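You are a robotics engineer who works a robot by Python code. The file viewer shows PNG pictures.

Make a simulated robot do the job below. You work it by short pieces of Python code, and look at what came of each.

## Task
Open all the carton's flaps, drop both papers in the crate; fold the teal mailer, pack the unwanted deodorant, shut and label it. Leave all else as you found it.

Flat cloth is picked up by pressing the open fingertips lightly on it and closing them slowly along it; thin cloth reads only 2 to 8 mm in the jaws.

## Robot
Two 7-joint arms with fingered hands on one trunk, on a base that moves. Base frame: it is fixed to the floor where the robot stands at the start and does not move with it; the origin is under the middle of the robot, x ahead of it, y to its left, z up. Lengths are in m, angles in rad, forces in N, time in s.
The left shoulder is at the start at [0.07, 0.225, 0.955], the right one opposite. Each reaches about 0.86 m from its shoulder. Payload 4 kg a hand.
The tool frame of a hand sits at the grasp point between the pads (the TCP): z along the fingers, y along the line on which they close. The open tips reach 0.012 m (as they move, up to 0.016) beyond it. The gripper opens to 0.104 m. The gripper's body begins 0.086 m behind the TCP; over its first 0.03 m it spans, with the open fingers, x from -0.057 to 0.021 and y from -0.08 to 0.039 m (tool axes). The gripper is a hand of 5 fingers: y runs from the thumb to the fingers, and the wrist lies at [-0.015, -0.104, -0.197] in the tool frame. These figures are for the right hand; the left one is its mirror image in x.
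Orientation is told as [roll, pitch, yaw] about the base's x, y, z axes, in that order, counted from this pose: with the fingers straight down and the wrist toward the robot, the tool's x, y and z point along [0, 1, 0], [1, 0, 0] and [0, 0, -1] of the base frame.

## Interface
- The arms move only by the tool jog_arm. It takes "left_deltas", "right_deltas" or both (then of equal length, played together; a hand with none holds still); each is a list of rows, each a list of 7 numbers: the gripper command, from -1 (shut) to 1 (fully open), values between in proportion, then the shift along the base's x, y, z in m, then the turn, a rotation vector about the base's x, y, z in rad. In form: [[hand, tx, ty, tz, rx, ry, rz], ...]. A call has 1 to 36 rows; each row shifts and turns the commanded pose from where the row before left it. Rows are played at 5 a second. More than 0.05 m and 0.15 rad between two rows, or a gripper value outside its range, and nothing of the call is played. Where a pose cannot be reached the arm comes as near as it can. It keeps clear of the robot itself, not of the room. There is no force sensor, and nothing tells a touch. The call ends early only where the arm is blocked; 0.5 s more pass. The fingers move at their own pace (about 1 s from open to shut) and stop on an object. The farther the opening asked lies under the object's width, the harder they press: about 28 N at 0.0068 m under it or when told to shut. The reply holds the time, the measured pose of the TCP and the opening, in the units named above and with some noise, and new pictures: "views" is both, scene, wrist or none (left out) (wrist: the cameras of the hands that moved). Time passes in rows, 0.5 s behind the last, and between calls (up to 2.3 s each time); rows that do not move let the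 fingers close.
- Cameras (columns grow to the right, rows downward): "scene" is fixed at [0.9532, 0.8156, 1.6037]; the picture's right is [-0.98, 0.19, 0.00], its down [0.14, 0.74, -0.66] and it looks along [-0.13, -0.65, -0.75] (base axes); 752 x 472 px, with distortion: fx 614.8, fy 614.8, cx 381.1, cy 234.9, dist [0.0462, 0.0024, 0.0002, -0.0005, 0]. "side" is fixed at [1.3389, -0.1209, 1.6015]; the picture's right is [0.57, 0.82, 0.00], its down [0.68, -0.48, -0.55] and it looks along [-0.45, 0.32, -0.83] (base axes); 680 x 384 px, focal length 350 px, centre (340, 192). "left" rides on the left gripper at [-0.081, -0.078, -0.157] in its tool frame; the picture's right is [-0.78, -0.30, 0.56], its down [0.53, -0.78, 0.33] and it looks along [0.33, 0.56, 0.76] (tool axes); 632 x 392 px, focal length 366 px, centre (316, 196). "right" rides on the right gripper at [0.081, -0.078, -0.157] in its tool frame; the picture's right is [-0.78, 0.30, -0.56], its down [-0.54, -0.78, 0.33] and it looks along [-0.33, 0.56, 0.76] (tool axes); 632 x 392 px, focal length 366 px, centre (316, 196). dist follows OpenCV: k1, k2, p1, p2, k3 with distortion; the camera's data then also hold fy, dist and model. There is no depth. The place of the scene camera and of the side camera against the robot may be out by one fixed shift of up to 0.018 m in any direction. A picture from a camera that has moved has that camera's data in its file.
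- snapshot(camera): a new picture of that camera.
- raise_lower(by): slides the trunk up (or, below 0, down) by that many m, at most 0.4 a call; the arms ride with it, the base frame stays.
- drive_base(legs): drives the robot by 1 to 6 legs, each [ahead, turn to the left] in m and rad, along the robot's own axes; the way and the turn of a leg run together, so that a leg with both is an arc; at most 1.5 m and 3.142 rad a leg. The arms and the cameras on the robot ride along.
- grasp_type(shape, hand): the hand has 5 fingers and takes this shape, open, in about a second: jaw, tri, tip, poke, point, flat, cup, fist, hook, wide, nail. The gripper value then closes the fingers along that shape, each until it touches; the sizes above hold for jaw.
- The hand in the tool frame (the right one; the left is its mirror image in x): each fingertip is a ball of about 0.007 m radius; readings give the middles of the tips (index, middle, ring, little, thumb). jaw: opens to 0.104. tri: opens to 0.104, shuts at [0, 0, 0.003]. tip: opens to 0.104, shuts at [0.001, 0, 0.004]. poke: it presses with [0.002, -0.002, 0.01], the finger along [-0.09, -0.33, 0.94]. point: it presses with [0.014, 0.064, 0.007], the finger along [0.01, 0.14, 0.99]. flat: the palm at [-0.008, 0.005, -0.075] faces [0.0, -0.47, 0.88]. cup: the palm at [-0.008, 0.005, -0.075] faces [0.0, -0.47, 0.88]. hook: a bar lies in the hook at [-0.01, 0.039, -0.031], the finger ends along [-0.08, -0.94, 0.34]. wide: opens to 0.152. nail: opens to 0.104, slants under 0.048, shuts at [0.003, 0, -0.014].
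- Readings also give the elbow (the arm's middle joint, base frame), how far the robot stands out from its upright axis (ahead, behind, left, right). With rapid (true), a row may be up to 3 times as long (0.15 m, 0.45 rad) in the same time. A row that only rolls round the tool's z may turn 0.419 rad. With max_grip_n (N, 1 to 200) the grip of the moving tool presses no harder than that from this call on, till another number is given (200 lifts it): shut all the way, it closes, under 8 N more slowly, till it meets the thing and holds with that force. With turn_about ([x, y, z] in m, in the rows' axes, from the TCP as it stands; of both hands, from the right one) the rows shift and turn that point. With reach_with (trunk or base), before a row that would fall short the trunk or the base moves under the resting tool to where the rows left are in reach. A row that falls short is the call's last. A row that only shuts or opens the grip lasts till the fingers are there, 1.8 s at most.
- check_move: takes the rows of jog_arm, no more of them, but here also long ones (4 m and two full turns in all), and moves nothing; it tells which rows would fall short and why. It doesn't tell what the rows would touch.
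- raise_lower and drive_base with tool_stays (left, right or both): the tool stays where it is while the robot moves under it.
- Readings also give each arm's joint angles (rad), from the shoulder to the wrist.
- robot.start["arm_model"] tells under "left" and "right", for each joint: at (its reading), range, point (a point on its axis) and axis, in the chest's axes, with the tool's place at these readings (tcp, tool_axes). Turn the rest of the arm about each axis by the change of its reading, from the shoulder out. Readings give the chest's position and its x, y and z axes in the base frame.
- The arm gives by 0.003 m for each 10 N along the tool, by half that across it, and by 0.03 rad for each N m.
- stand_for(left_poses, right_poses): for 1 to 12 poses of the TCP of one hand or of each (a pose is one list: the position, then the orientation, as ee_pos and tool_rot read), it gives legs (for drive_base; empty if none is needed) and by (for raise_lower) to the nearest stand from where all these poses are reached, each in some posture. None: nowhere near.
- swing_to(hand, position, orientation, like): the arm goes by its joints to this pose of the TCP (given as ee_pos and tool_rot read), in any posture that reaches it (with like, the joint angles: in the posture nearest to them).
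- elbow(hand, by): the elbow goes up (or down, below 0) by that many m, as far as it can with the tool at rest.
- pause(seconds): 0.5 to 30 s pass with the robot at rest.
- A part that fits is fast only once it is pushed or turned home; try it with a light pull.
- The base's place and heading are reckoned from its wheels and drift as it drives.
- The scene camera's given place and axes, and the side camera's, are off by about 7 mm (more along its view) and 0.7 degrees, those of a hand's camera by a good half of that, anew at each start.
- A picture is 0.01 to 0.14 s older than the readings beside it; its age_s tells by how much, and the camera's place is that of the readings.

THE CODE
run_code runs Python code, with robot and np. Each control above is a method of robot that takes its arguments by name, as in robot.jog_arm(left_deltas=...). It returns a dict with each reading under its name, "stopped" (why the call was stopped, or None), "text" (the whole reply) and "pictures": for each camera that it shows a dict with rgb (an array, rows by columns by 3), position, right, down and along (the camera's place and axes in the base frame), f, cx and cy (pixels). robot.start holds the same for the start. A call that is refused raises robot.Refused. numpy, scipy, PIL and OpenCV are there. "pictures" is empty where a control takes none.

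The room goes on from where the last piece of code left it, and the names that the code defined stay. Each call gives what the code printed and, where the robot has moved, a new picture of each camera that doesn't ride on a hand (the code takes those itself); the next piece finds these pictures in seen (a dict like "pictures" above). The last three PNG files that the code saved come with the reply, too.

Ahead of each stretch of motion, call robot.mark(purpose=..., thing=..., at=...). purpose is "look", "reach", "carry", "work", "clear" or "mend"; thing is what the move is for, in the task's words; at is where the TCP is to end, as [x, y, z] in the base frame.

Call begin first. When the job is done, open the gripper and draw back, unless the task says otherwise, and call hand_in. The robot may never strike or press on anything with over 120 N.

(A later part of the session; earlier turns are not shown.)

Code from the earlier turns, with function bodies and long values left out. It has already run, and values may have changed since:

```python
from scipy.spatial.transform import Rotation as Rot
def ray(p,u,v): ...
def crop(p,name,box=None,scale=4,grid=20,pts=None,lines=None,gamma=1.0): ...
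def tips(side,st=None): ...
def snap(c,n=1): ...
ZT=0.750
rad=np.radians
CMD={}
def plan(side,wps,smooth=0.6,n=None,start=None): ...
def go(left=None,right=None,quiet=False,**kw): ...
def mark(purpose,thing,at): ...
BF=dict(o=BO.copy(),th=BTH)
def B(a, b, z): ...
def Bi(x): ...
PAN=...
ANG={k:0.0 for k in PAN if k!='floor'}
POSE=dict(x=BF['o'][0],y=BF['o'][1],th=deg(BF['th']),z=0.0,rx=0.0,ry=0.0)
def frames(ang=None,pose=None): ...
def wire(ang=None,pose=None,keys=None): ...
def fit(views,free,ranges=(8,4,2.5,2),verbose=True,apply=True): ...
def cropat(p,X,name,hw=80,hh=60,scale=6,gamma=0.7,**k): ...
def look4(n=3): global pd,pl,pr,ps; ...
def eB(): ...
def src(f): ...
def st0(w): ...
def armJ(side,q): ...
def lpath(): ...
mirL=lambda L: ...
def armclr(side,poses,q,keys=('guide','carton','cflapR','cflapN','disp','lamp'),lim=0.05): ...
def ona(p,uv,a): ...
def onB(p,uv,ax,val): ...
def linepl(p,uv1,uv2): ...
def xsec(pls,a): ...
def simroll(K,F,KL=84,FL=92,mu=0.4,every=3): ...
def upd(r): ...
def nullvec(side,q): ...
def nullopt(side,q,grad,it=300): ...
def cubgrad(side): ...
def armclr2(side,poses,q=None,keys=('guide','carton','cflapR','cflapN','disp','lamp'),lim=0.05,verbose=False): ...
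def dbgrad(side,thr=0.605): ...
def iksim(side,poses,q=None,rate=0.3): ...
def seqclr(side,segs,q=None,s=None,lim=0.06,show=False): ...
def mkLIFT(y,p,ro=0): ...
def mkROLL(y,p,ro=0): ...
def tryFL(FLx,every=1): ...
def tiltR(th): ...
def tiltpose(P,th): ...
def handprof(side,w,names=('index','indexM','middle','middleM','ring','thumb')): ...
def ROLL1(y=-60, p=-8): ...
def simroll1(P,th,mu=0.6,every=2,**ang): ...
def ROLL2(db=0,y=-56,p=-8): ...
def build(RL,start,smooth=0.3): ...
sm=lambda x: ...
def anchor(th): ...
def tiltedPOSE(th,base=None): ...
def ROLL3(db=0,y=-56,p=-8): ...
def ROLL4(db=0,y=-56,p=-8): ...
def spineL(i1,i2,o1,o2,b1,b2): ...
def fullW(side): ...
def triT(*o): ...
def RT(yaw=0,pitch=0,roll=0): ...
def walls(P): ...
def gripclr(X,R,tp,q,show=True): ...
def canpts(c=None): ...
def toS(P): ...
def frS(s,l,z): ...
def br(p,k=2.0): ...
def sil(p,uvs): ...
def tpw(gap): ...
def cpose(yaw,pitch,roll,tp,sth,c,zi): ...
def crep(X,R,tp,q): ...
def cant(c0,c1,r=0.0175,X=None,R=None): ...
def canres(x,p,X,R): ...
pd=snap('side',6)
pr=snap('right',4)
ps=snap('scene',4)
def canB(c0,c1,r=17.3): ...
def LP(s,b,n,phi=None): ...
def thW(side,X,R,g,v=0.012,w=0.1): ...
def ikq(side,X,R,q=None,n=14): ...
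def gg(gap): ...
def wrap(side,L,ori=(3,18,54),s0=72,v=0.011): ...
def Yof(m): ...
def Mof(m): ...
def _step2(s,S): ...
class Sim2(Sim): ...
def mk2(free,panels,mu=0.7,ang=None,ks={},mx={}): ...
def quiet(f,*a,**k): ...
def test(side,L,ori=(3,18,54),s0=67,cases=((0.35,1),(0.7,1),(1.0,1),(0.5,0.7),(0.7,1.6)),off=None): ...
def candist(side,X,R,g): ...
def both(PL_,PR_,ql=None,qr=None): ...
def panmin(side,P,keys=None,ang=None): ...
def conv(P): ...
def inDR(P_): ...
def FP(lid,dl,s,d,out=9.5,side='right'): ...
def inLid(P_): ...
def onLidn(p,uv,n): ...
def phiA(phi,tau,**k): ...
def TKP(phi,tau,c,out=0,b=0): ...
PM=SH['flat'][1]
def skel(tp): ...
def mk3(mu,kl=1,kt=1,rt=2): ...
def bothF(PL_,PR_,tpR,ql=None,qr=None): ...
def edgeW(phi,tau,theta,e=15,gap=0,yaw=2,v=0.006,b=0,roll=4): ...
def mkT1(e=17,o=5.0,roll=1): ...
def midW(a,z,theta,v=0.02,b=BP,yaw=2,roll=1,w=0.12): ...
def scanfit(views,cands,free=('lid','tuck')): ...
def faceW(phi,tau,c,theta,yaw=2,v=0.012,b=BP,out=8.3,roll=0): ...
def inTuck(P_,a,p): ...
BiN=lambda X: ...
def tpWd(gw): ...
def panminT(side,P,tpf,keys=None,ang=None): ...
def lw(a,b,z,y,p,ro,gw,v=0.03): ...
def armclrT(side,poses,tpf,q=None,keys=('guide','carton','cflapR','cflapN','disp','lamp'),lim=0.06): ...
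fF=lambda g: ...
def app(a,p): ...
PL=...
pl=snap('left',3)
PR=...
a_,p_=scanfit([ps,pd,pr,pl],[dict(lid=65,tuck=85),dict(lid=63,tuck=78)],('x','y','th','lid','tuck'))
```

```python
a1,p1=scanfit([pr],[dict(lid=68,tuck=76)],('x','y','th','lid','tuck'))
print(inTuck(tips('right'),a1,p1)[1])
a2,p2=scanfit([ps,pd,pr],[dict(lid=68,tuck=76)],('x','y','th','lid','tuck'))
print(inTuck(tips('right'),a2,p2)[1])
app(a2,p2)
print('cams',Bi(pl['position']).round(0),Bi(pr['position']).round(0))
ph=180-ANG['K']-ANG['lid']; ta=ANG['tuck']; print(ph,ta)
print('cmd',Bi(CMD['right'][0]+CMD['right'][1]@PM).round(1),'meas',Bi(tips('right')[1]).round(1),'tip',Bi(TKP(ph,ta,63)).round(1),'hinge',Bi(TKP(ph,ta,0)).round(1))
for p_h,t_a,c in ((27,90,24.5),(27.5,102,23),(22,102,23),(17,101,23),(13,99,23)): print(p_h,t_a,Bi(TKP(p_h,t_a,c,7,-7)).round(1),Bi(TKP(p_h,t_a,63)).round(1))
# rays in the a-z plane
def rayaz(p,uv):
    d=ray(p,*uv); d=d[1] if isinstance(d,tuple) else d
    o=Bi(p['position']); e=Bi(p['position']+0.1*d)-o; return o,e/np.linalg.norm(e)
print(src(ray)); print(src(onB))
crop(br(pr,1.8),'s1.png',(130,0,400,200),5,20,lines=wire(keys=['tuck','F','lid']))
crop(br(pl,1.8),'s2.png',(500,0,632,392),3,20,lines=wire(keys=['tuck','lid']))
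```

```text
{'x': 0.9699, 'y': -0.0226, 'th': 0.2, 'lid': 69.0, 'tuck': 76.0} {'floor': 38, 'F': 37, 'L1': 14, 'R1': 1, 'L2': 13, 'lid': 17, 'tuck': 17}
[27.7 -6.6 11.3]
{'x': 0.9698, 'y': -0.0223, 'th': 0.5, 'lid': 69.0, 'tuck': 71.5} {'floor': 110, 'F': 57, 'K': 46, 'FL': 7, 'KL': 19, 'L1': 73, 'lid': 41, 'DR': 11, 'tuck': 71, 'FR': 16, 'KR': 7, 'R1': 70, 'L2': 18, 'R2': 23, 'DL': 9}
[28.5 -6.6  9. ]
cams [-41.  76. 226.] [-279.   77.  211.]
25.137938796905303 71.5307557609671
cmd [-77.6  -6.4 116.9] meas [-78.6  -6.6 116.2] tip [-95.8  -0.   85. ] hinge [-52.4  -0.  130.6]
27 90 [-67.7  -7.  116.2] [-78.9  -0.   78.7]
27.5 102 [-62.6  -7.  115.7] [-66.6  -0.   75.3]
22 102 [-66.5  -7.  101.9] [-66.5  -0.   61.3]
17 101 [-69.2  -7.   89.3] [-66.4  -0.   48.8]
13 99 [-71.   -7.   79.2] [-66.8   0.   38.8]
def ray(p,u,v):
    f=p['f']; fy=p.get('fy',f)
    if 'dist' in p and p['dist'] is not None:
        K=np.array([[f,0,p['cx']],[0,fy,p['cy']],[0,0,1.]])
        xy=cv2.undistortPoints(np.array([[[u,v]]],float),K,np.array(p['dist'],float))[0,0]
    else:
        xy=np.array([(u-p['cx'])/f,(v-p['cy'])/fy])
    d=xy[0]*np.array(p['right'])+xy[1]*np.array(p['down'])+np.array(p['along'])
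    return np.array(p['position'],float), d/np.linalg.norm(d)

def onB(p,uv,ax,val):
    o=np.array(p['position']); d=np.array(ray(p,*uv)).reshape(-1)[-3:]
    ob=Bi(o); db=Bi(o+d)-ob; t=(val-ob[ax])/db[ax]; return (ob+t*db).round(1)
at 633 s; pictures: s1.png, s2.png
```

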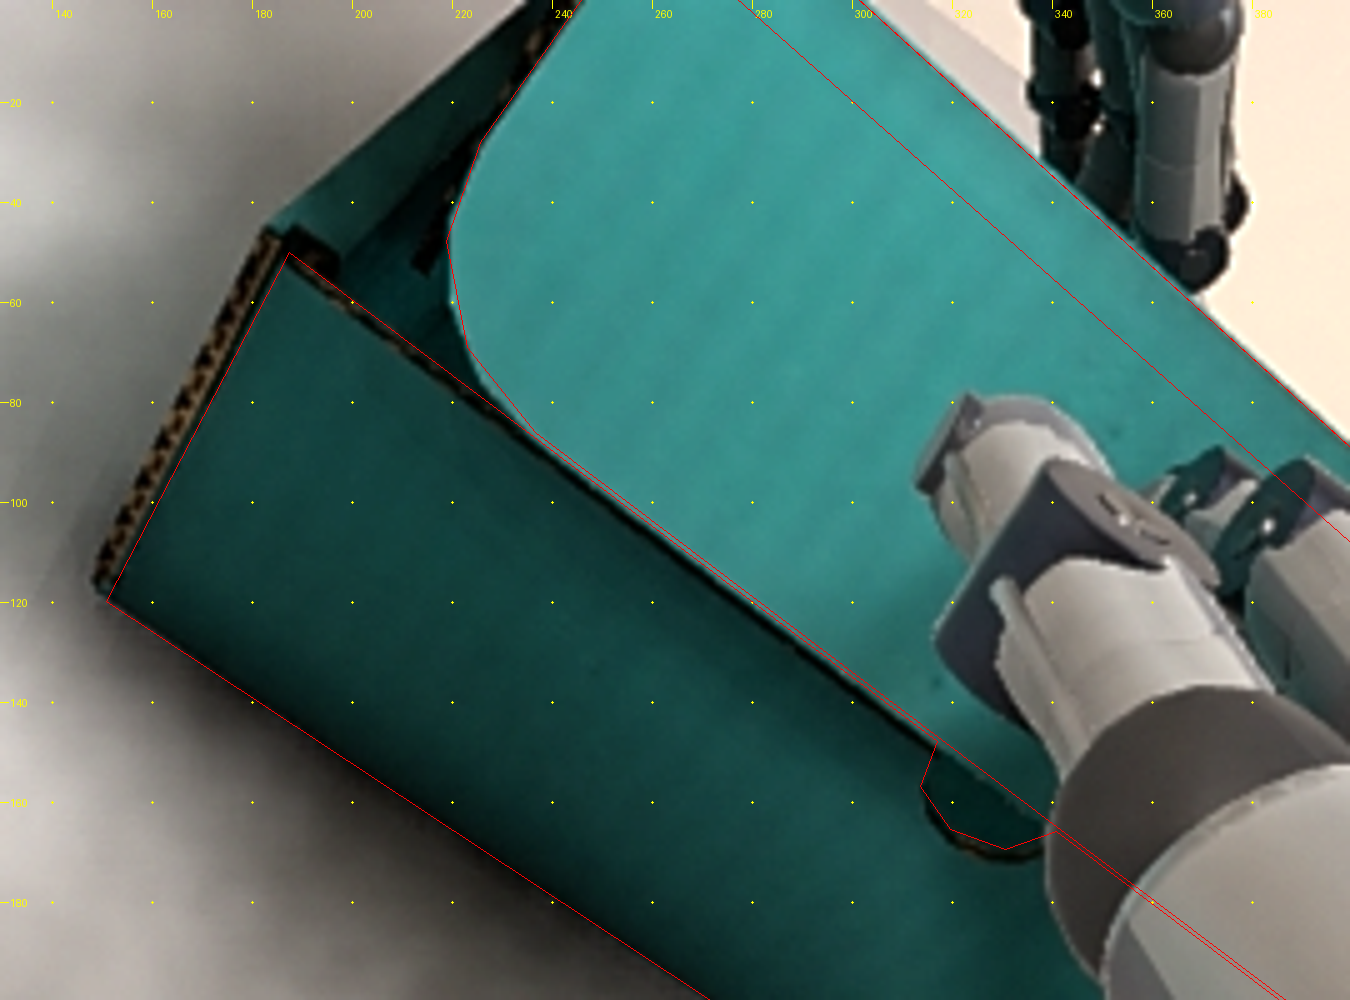

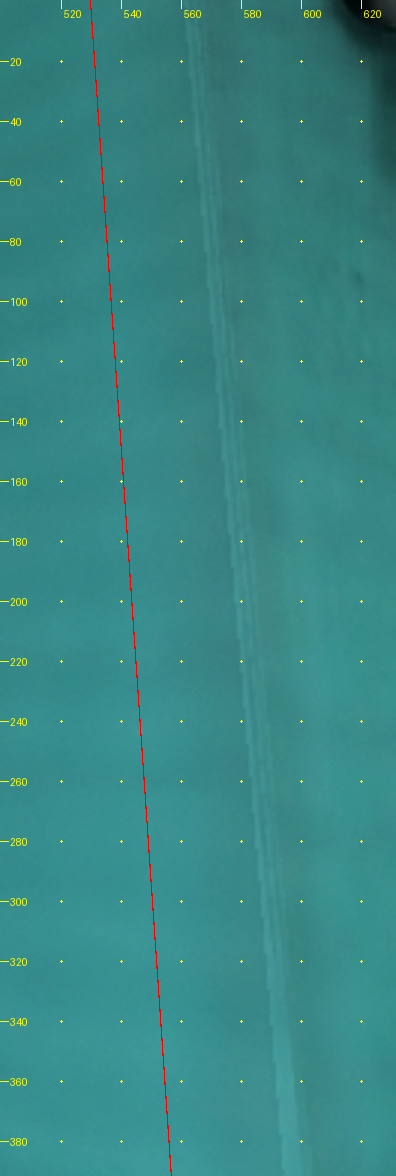

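```python
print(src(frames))
app(a_,p_)
for fr in (('x','y','th','z','ry','lid','tuck'),('x','y','th','K','lid','tuck'),('x','y','th','z','ry','rx','K','lid','tuck')):
    a3,p3=fit([ps,pd,pr,pl],list(fr),apply=False)
    print(inTuck(tips('right'),a3,p3)[1])
cropat(ps,B(0,116,40),'s1.png',60,45,9,lines=wire(a2,p2,keys=['L1','lid','tuck']))
cropat(pd,B(0,-60,60),'s2.png',60,55,9,lines=wire(a2,p2,keys=['R1','K','lid','tuck']))
```

```text
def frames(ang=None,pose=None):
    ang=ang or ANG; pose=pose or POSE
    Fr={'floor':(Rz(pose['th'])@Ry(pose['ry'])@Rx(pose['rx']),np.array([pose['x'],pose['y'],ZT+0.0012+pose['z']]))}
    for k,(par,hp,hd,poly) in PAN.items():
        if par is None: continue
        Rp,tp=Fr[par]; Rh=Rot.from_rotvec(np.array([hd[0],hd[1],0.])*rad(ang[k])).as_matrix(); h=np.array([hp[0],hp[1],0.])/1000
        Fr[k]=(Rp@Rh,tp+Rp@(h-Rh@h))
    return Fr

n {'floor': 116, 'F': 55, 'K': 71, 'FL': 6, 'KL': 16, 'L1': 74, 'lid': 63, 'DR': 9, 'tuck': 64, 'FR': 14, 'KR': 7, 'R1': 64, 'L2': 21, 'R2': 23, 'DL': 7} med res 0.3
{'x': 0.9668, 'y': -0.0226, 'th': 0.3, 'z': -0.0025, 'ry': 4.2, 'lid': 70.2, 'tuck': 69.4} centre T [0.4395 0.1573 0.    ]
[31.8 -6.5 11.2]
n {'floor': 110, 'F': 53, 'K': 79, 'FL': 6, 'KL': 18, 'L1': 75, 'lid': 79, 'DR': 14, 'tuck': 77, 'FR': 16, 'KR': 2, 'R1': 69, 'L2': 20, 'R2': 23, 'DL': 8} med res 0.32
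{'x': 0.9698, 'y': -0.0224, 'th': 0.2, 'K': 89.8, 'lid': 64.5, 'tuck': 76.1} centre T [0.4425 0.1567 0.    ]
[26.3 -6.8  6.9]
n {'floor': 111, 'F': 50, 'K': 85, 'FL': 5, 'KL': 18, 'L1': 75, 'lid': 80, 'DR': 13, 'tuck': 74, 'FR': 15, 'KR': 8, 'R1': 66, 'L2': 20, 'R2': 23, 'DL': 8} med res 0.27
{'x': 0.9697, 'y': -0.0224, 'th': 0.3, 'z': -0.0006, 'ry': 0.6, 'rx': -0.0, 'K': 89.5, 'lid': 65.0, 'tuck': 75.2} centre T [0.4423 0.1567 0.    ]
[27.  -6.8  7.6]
at 633 s; pictures: s1.png, s2.png
```

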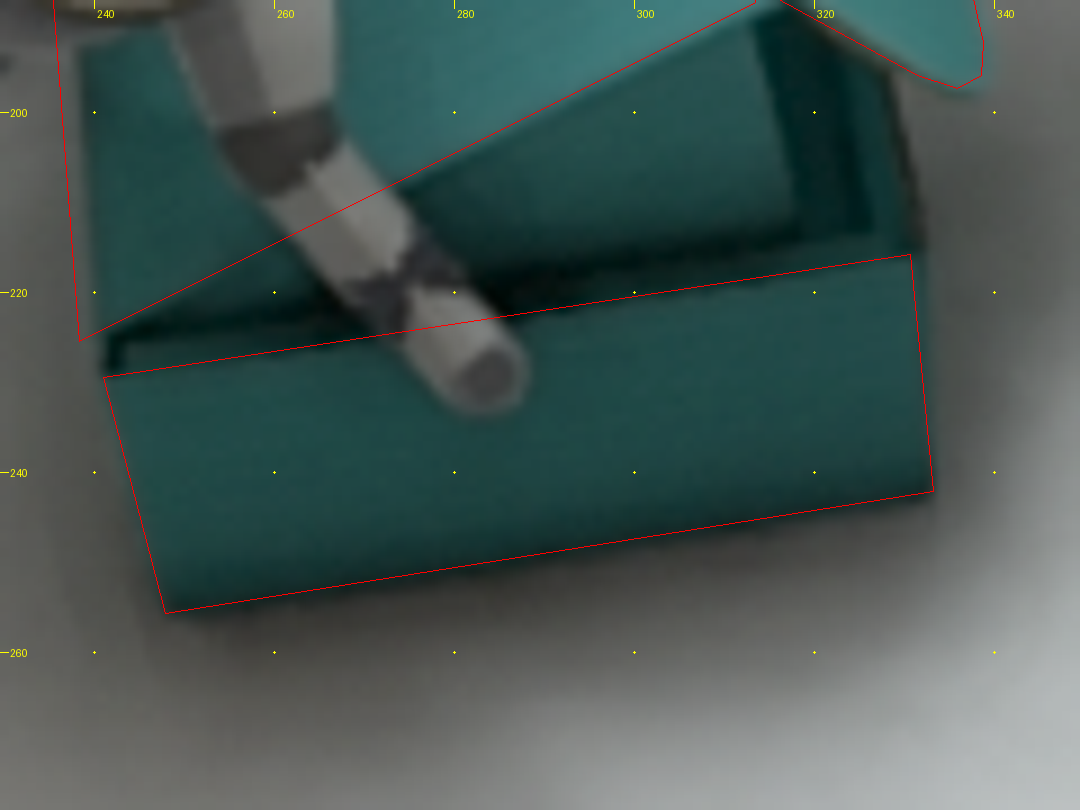

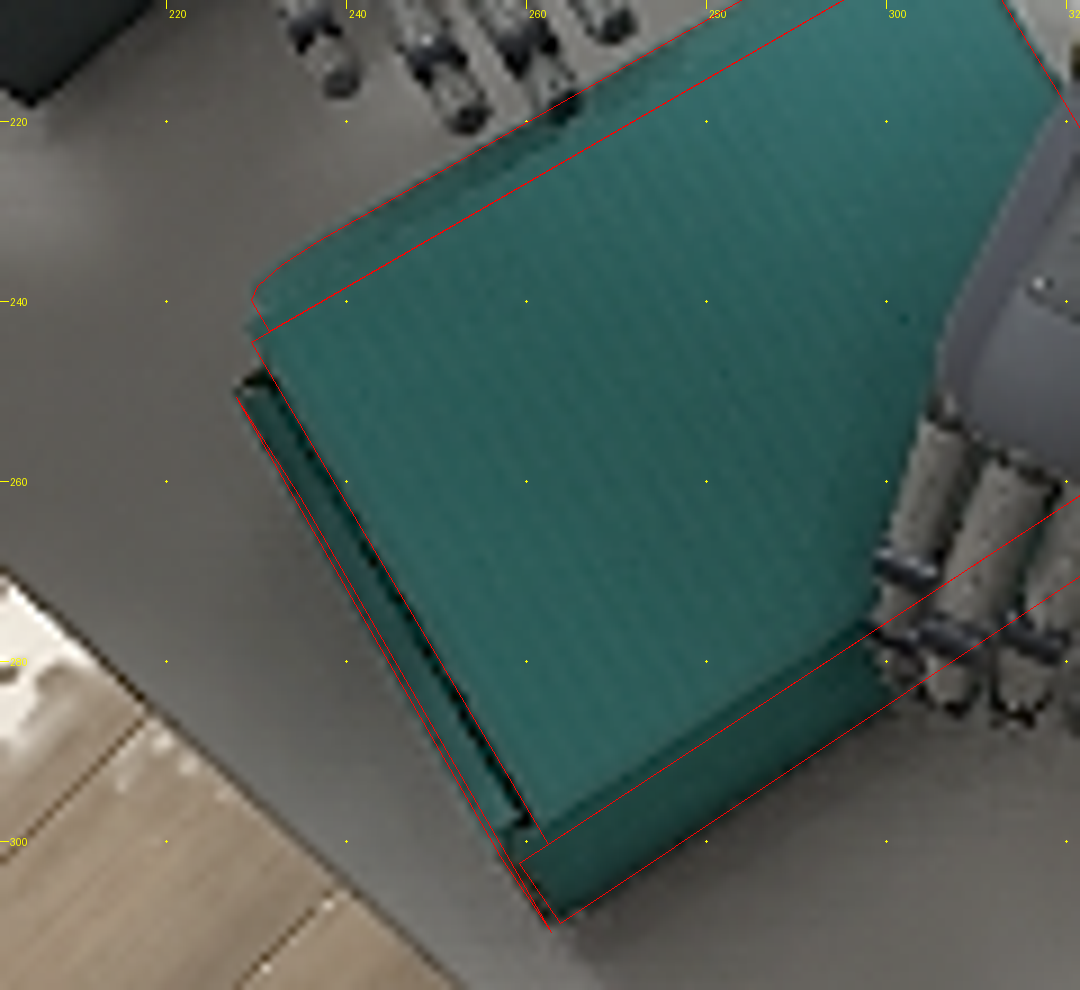

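```python
a_,p_=fit([ps,pd,pr,pl],['x','y','th','K','lid','tuck'],apply=False); app(a_,p_)
ph=180-ANG['K']-ANG['lid']; ta=ANG['tuck']; print(ph,ta)
cmdp=Bi(CMD['right'][0]+CMD['right'][1]@PM); meas=Bi(tips('right')[1])
print('cmd',cmdp.round(1),'meas',meas.round(1),'tip',Bi(TKP(ph,ta,63)).round(1),'hinge',Bi(TKP(ph,ta,0)).round(1))
for p_h,t_a,c in ((27,90,24.5),(27.5,105,22.8),(22,104,22.3),(17,102,22),(13,99,22)): print(p_h,t_a,Bi(TKP(p_h,t_a,c,7,-7)).round(1),Bi(TKP(p_h,t_a,63)).round(1))
t1=Bi(TKP(27,90,24.5,7,-6.6))+[2,0,0.5]; t2=Bi(TKP(27.5,104,22.8,7,-6.6))+[3,0,0.5]
PR=plan('right',[midW(t1[0],t1[2],25,v=0.003,b=-6.6,roll=0),midW(t2[0],t2[2],25,v=0.003,b=-6.6,roll=0)])
print(len(PR),t1,t2,Rot.from_matrix(PR[-1][1]@CMD['right'][1].T).as_rotvec())
```

```text
n {'floor': 110, 'F': 53, 'K': 79, 'FL': 6, 'KL': 18, 'L1': 75, 'lid': 79, 'DR': 14, 'tuck': 77, 'FR': 16, 'KR': 2, 'R1': 69, 'L2': 20, 'R2': 23, 'DL': 8} med res 0.32
{'x': 0.9698, 'y': -0.0224, 'th': 0.2, 'K': 89.8, 'lid': 64.5, 'tuck': 76.1} centre T [0.4425 0.1567 0.    ]
25.68754429130543 76.10448750809275
cmd [-77.6  -6.6 116.9] meas [-78.6  -6.8 116.2] tip [-96.6   0.   83.5] hinge [-56.5   0.  132.1]
27 90 [-72.4  -7.  116.4] [-83.6   0.   78.9]
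27.5 105 [-66.2  -7.  115.4] [-68.1  -0.   74.6]
22 104 [-70.3  -7.  102.4] [-69.    0.   61.1]
17 102 [-73.4  -7.   90.3] [-70.    0.   48.8]
13 99 [-75.6  -7.   80.4] [-71.5   0.   39. ]
8 [-70.3749  -6.6    116.8767] [-63.5649  -6.6    116.1174] [0.     0.     0.0184]
at 633 s; pictures: none, as the robot has not moved
```

```python
mark('work','teal mailer tuck',PR[-1][0])
go(right=PR)
def state(g,free=('x','y','th','K','lid','tuck'),n=3):
    global a_,p_
    look4(n)
    a_,p_=scanfit([ps,pd,pr,pl],g,free)
    print('phi',round(180-a_['K']-a_['lid'],1),'finger in tuck',inTuck(tips('right'),a_,p_)[:3].tolist())
    app(a_,p_); ph=180-ANG['K']-ANG['lid']; ta=ANG['tuck']
    print('cmd',Bi(CMD['right'][0]+CMD['right'][1]@PM).round(1),'meas',Bi(tips('right')[1]).round(1),'tip',Bi(TKP(ph,ta,63)).round(1),'hinge',Bi(TKP(ph,ta,0)).round(1),'left idx',BiN(tips('left'))[:2].tolist())
state([dict(lid=63,tuck=100),dict(lid=64,tuck=92)])
crop(br(pr,1.8),'s1.png',(130,0,400,200),5,20,lines=wire(keys=['tuck','F','lid']))
cropat(ps,B(-30,116,70),'s2.png',60,45,9)
crop(br(pl,1.6),'s3.png',None,2,0,lines=wire(keys=['K','lid']))
```

```text
right at T [0.285  0.2048 0.8255] err mm [-0.8  0.9  0.9] rot err [ 0.002 -0.013 -0.008] gap 0.0958 elbow [-0.035 -0.027  0.983] q [0.199, 0.707, -1.094, 2.236, -0.34, -1.381, 1.292]
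t 634.6 chest z 1.241
{'x': 0.9711, 'y': -0.0208, 'th': 0.7, 'K': 87.4, 'lid': 65.6, 'tuck': 96.0} {'floor': 109, 'F': 66, 'K': 82, 'FL': 10, 'KL': 18, 'L1': 74, 'lid': 115, 'DR': 14, 'tuck': 77, 'FR': 14, 'KR': 3, 'R1': 69, 'L2': 21, 'R2': 23, 'DL': 8}
phi 26.9 finger in tuck [[21.4, 15.3, 19.2], [20.9, -8.4, 7.7], [21.1, -30.5, 16.5]]
cmd [-64.9  -7.6 116.1] meas [-66.9  -8.4 118.1] tip [-74.8   0.   76. ] hinge [-52.2  -0.  134.8] left idx [[84.7, -7.0, 51.3], [97.6, 1.4, 48.3]]
at 635 s; pictures: scene, side, s1.png, s2.png, s3.png
```

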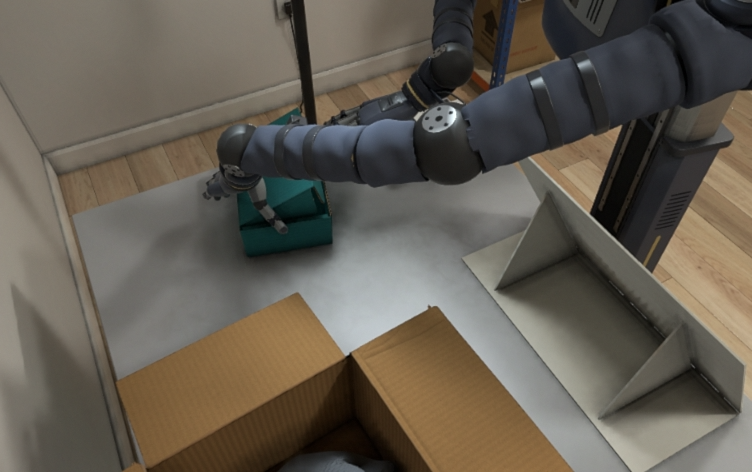

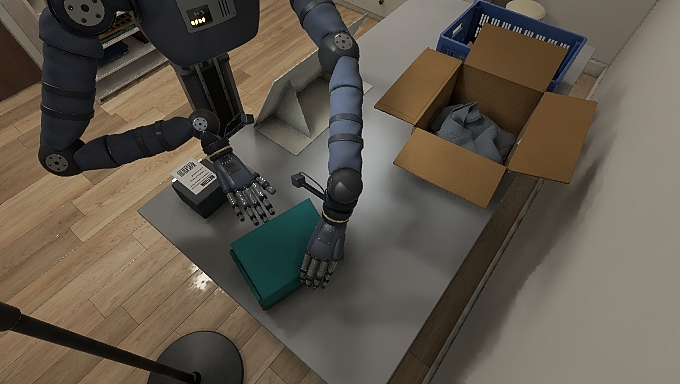

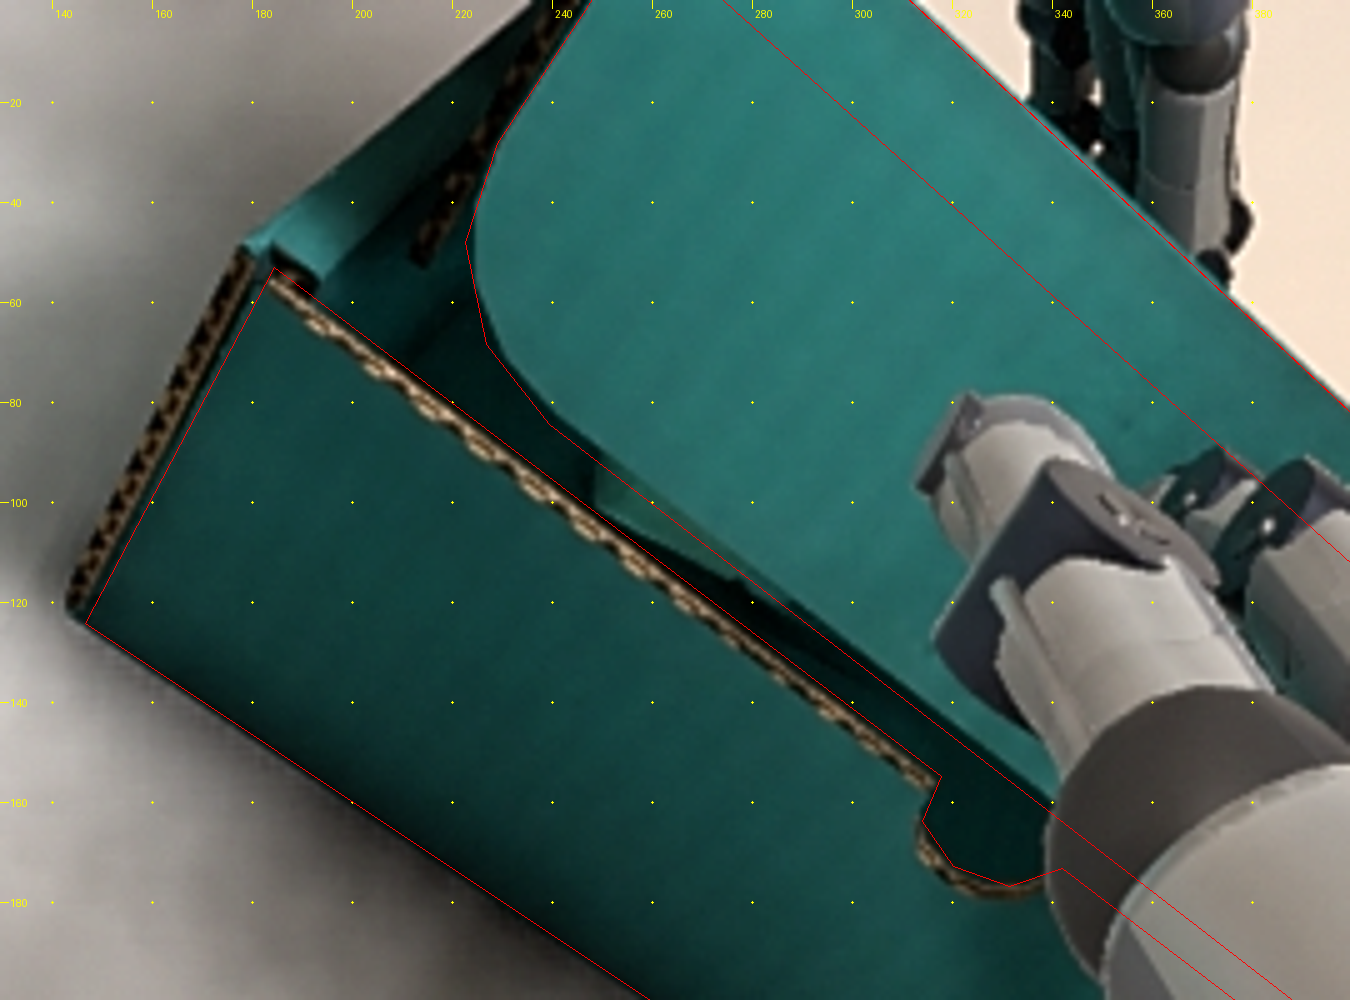

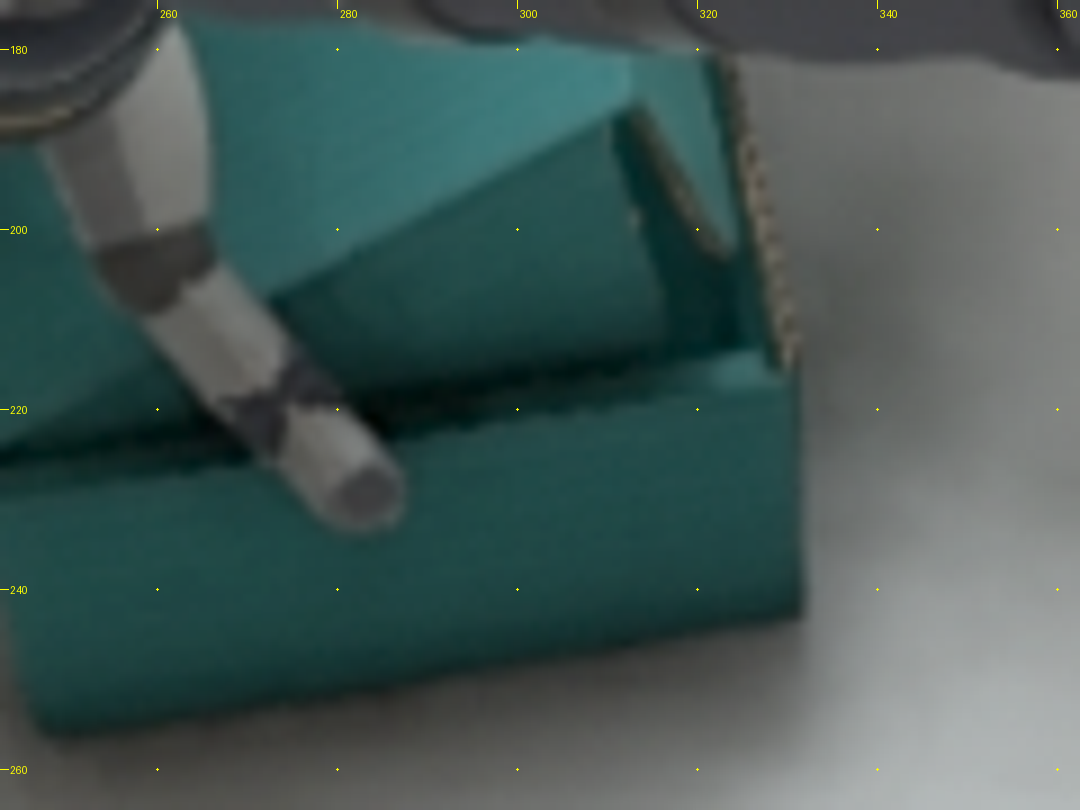

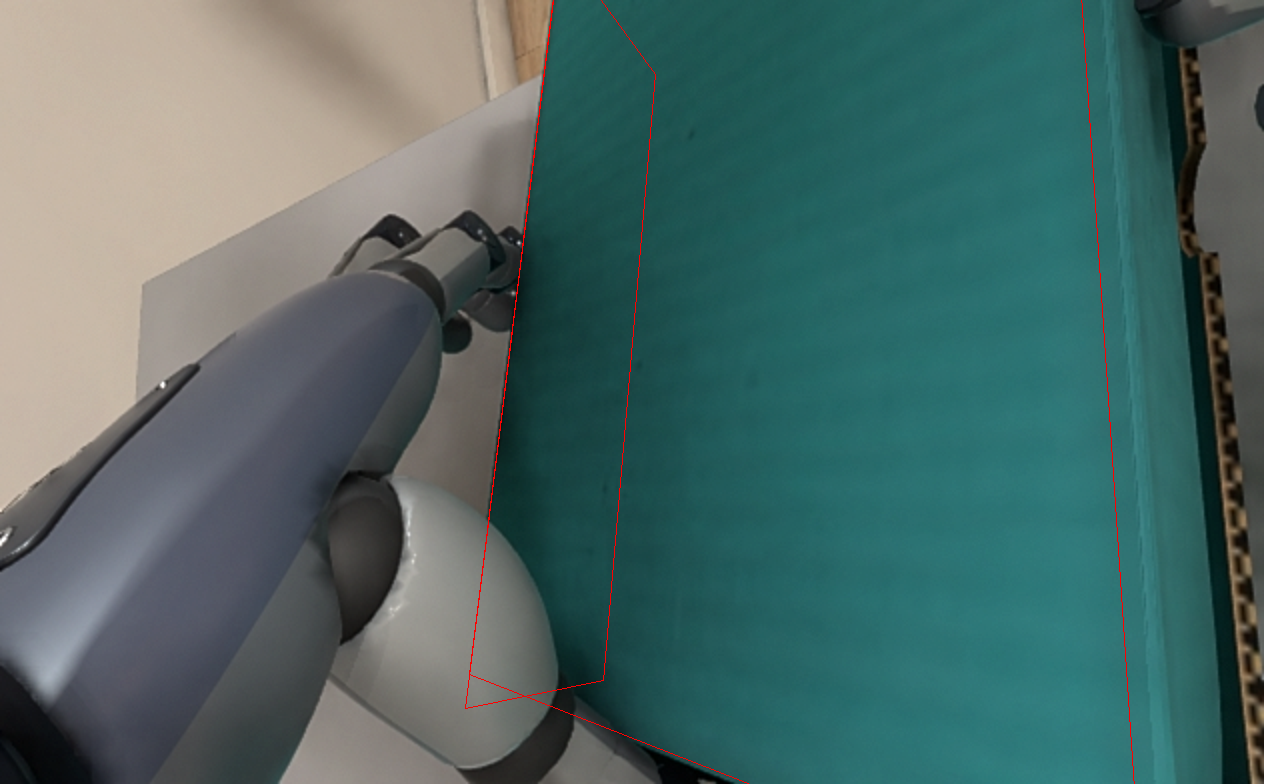

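```python
crop(br(pl,1.8),'s1.png',(540,0,632,392),3,20)
im=pl['rgb'].astype(float)
for v in (50,150,250,350):
    print(v,[(u,int(im[v,u,0]),int(im[v,u,1])) for u in range(578,628,2)])
for v,ut,uf in ((150,592,602),(350,610,619)):
    print(onB(pl,(ut,v),2,76.5),onB(pl,(uf,v),2,69.2))
```

```text
50 [(578, 14, 32), (580, 15, 34), (582, 16, 34), (584, 1, 16), (586, 1, 15), (588, 1, 15), (590, 4, 13), (592, 58, 51), (594, 38, 28), (596, 20, 12), (598, 55, 46), (600, 68, 60), (602, 62, 61), (604, 59, 59), (606, 59, 59), (608, 60, 60), (610, 60, 60), (612, 60, 60), (614, 61, 60), (616, 61, 61), (618, 63, 62), (620, 64, 63), (622, 65, 64), (624, 62, 61), (626, 63, 63)]
150 [(578, 29, 62), (580, 29, 62), (582, 29, 63), (584, 28, 61), (586, 28, 59), (588, 27, 56), (590, 27, 54), (592, 13, 33), (594, 0, 15), (596, 1, 16), (598, 1, 14), (600, 4, 9), (602, 67, 55), (604, 34, 24), (606, 16, 10), (608, 45, 37), (610, 57, 50), (612, 60, 58), (614, 57, 58), (616, 57, 58), (618, 57, 58), (620, 56, 58), (622, 57, 57), (624, 56, 56), (626, 56, 56)]
250 [(578, 32, 66), (580, 32, 67), (582, 32, 68), (584, 31, 66), (586, 30, 65), (588, 28, 62), (590, 29, 63), (592, 29, 62), (594, 28, 61), (596, 28, 60), (598, 29, 60), (600, 30, 59), (602, 0, 20), (604, 3, 20), (606, 2, 19), (608, 3, 18), (610, 11, 14), (612, 88, 75), (614, 66, 53), (616, 44, 36), (618, 23, 20), (620, 9, 9), (622, 40, 41), (624, 43, 44), (626, 45, 46)]
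350 [(578, 35, 81), (580, 35, 79), (582, 32, 74), (584, 31, 69), (586, 30, 64), (588, 31, 67), (590, 30, 66), (592, 29, 65), (594, 29, 64), (596, 28, 62), (598, 27, 61), (600, 27, 59), (602, 27, 59), (604, 26, 57), (606, 25, 54), (608, 27, 55), (610, 5, 26), (612, 2, 18), (614, 3, 19), (616, 3, 19), (618, 4, 18), (620, 20, 22), (622, 89, 77), (624, 83, 71), (626, 78, 68)]
[-72.4  21.8  76.5] [-76.9  19.5  69.2]
[-72.2  88.3  76.5] [-76.1  88.6  69.2]
at 635 s; pictures: s1.png
```

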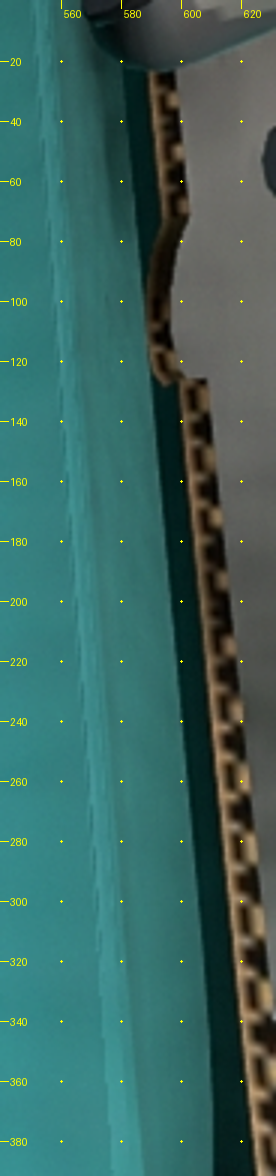

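```python
def arcW(an,r,v=0.005,b=-7.6): return midW(77-r*np.cos(rad(an)),69.2+r*np.sin(rad(an)),25,v=v,b=b,roll=0,yaw=1.5)
PR=plan('right',[arcW(14.5,149.0,0.004),arcW(11,149.0),arcW(7.5,149.3),arcW(4.5,149.8)])
print(len(PR),panminT('right',PR[-1:],fF,ang=phiA(13,95)),armclrT('right',PR,fF))
mark('work','teal mailer lid',PR[-1][0])
go(right=PR)
state([dict(lid=79,tuck=95),dict(lid=75,tuck=96)])
crop(br(pr,1.8),'s1.png',None,2,0,lines=wire(keys=['tuck','F','lid']))
cropat(ps,B(-30,116,70),'s2.png',60,45,9)
crop(br(pl,1.6),'s3.png',None,2,0,lines=wire(keys=['K','lid']))
```

```text
11 F/middle@0:5 lid/middle@0:14 tuck/middle@0:-3 ('disp/wrist@10:47', np.float64(0.0001), array([ 0.13,  0.68, -1.08,  2.14, -0.4 , -1.29,  1.31]))
right at T [0.2785 0.2064 0.7889] err mm [ 0.   0.6 -0.6] rot err [-0.001 -0.002 -0.004] gap 0.0958 elbow [-0.048 -0.019  0.98 ] q [0.152, 0.695, -1.112, 2.145, -0.398, -1.3, 1.339]
t 637.3 chest z 1.241
{'x': 0.972, 'y': -0.0216, 'th': 0.7, 'K': 88.8, 'lid': 74.5, 'tuck': 96.0} {'floor': 99, 'F': 55, 'K': 105, 'FL': 9, 'KL': 17, 'L1': 68, 'lid': 122, 'DR': 9, 'tuck': 62, 'FR': 18, 'KR': 6, 'R1': 64, 'L2': 9, 'R2': 23, 'DL': 6}
phi 16.8 finger in tuck [[30.5, 16.2, 16.2], [35.4, -5.4, 6.2], [30.4, -29.5, 13.4]]
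cmd [-73.3  -6.9  81. ] meas [-76.1  -5.4  77.3] tip [-75.1  -0.   49.1] hinge [-63.4   0.  111. ] left idx [[83.5, -3.7, 50.8], [97.1, 4.0, 48.3]]
at 637 s; pictures: scene, side, s1.png, s2.png, s3.png
```

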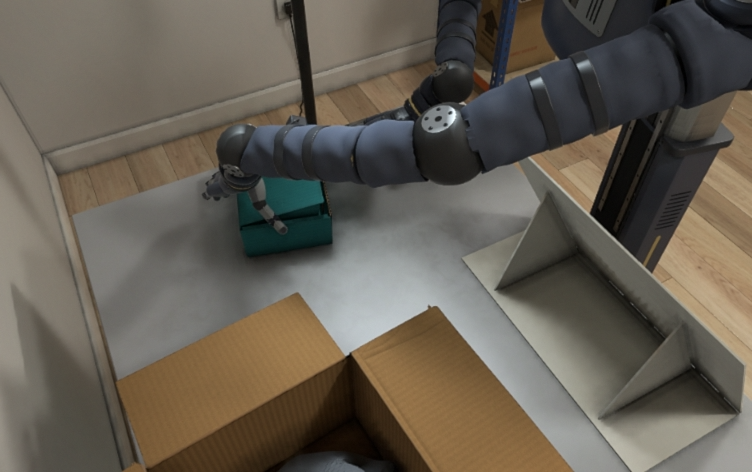

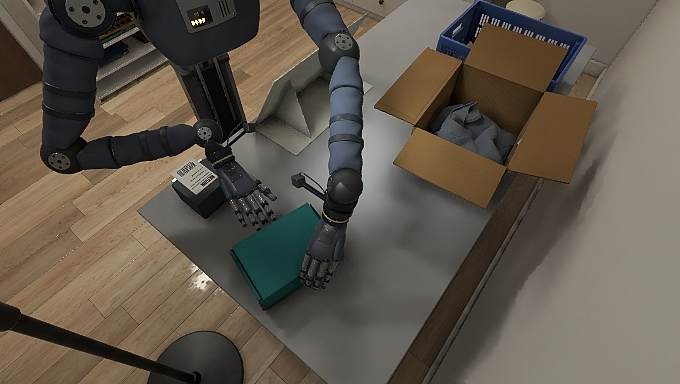

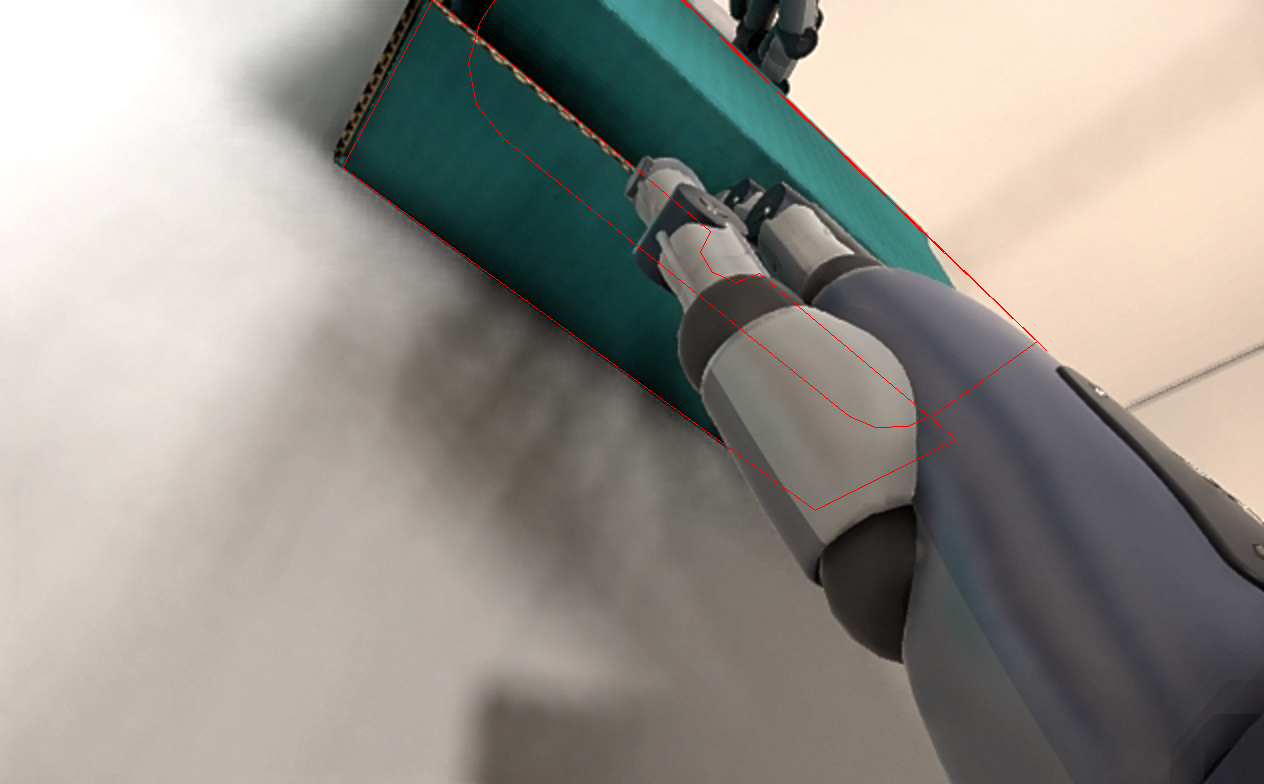

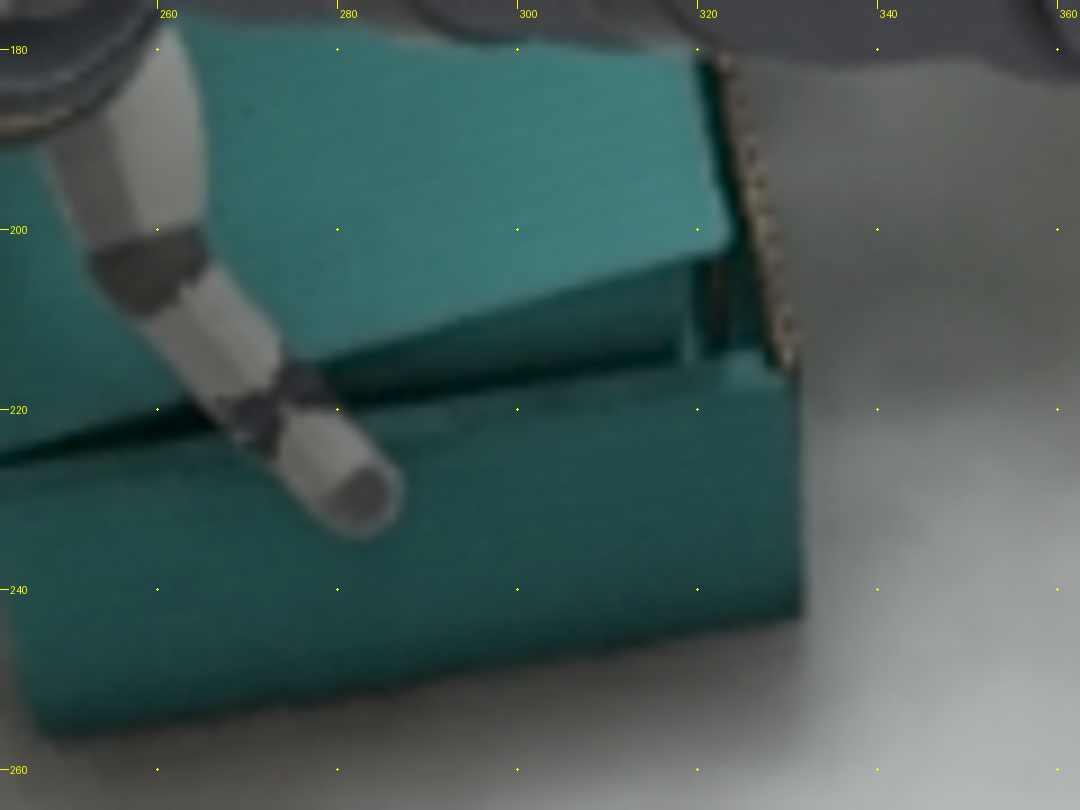

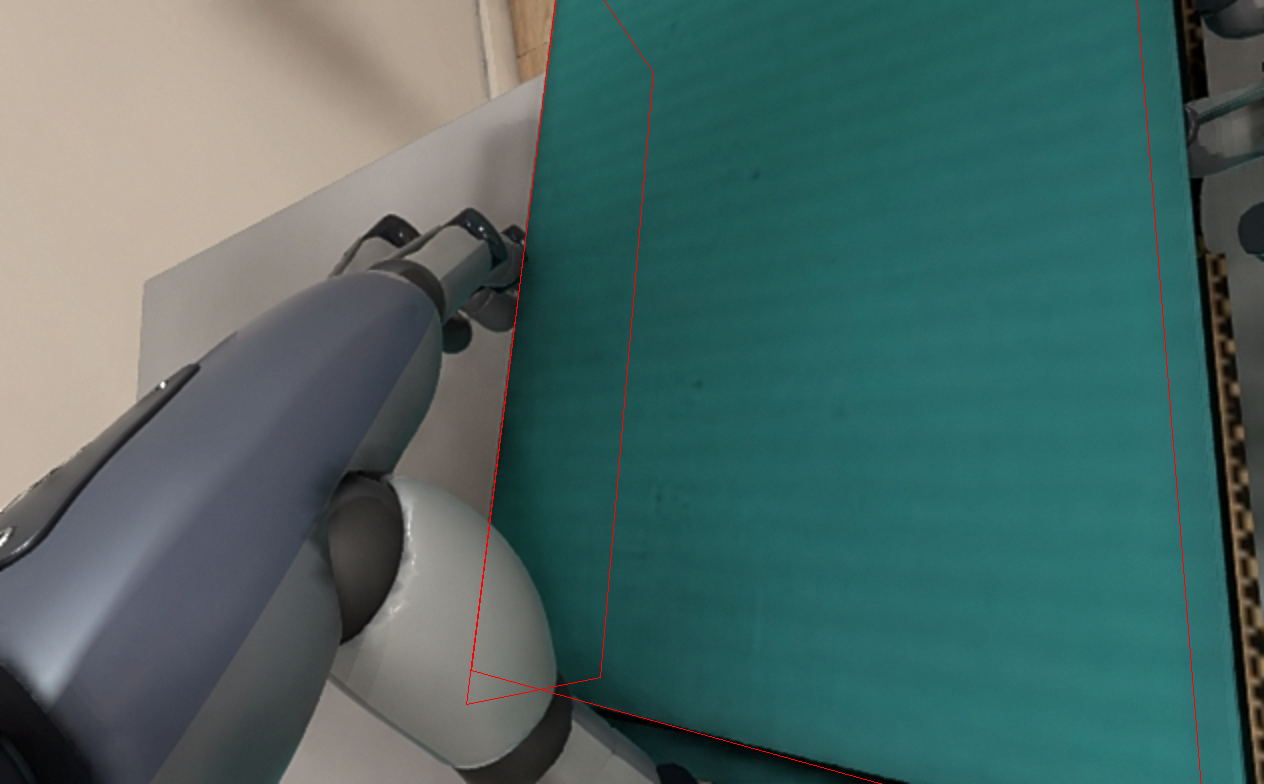

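```python
ANG.update(lid=81,tuck=93)
a_,p_=scanfit([ps,pd,pl],[dict(lid=81,tuck=93),dict(lid=83,tuck=93)],('x','y','th','K','lid')); print(180-a_['K']-a_['lid']); app(a_,p_)
c0=Bi(CMD['right'][0]+CMD['right'][1]@PM); print(c0)
PR=plan('right',[midW(c0[0]-9,c0[2]+0.5,25,v=0.004,b=-7,roll=0,yaw=1.5),midW(c0[0]-20,c0[2]+8,26,v=0.008,b=-6,roll=0,yaw=1.5),midW(c0[0]-20,110,29,v=0.018,b=-3,roll=0,yaw=1.5),midW(-80,128,31,v=0.018,b=0,roll=0,yaw=1.5)])
print(len(PR),panminT('right',PR[4:],fF,ang=phiA(13,95)),armclrT('right',PR,fF))
mark('reach','teal mailer lid',PR[-1][0])
go(right=PR)
state([dict(lid=80,tuck=93),dict(lid=77,tuck=95)],('x','y','th','K','lid'))
crop(br(pr,1.8),'s1.png',None,2,0,lines=wire(keys=['F','lid']))
cropat(ps,B(-30,116,70),'s2.png',60,45,9,lines=wire(keys=['lid']))
```

```text
{'x': 0.9725, 'y': -0.0217, 'th': 0.7, 'K': 89.3, 'lid': 78.7} {'floor': 71, 'F': 27, 'K': 83, 'FL': 9, 'KL': 17, 'L1': 64, 'lid': 72, 'tuck': 48, 'FR': 15, 'KR': 4, 'R1': 60, 'L2': 9, 'R2': 23}
12.09340184526799
[-73.7066  -6.8128  80.9532]
9 F/middle@0:19 lid/middle@2:19 tuck/middle@0:15 ('disp/wrist@2:46', np.float64(0.0), array([ 0.2 ,  0.66, -1.01,  2.32, -0.18, -1.52,  1.16]))
right at T [0.2713 0.2156 0.8473] err mm [0.6 0.6 0.1] rot err [ 0.004  0.005 -0.005] gap 0.0958 elbow [-0.025 -0.022  0.984] q [0.236, 0.677, -1.049, 2.321, -0.159, -1.527, 1.204]
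t 640.3 chest z 1.2418
{'x': 0.9613, 'y': -0.0211, 'th': -0.8, 'K': 88.5, 'lid': 72.6} {'floor': 112, 'F': 64, 'K': 88, 'FL': 10, 'KL': 10, 'L1': 76, 'lid': 103, 'DR': 5, 'tuck': 45, 'FR': 9, 'R1': 72, 'L2': 26, 'R2': 23, 'DL': 7}
phi 18.9 finger in tuck [[-11.4, 20.0, 21.8], [-9.3, -3.2, 9.6], [-11.4, -25.6, 17.9]]
cmd [-68.8  -2.5 128. ] meas [-68.5  -3.2 127.5] tip [-76.5  -0.   55. ] hinge [-61.4  -0.  116.1] left idx [[89.4, -6.4, 50.8], [102.9, 3.0, 47.2]]
at 640 s; pictures: scene, side, s1.png, s2.png
```

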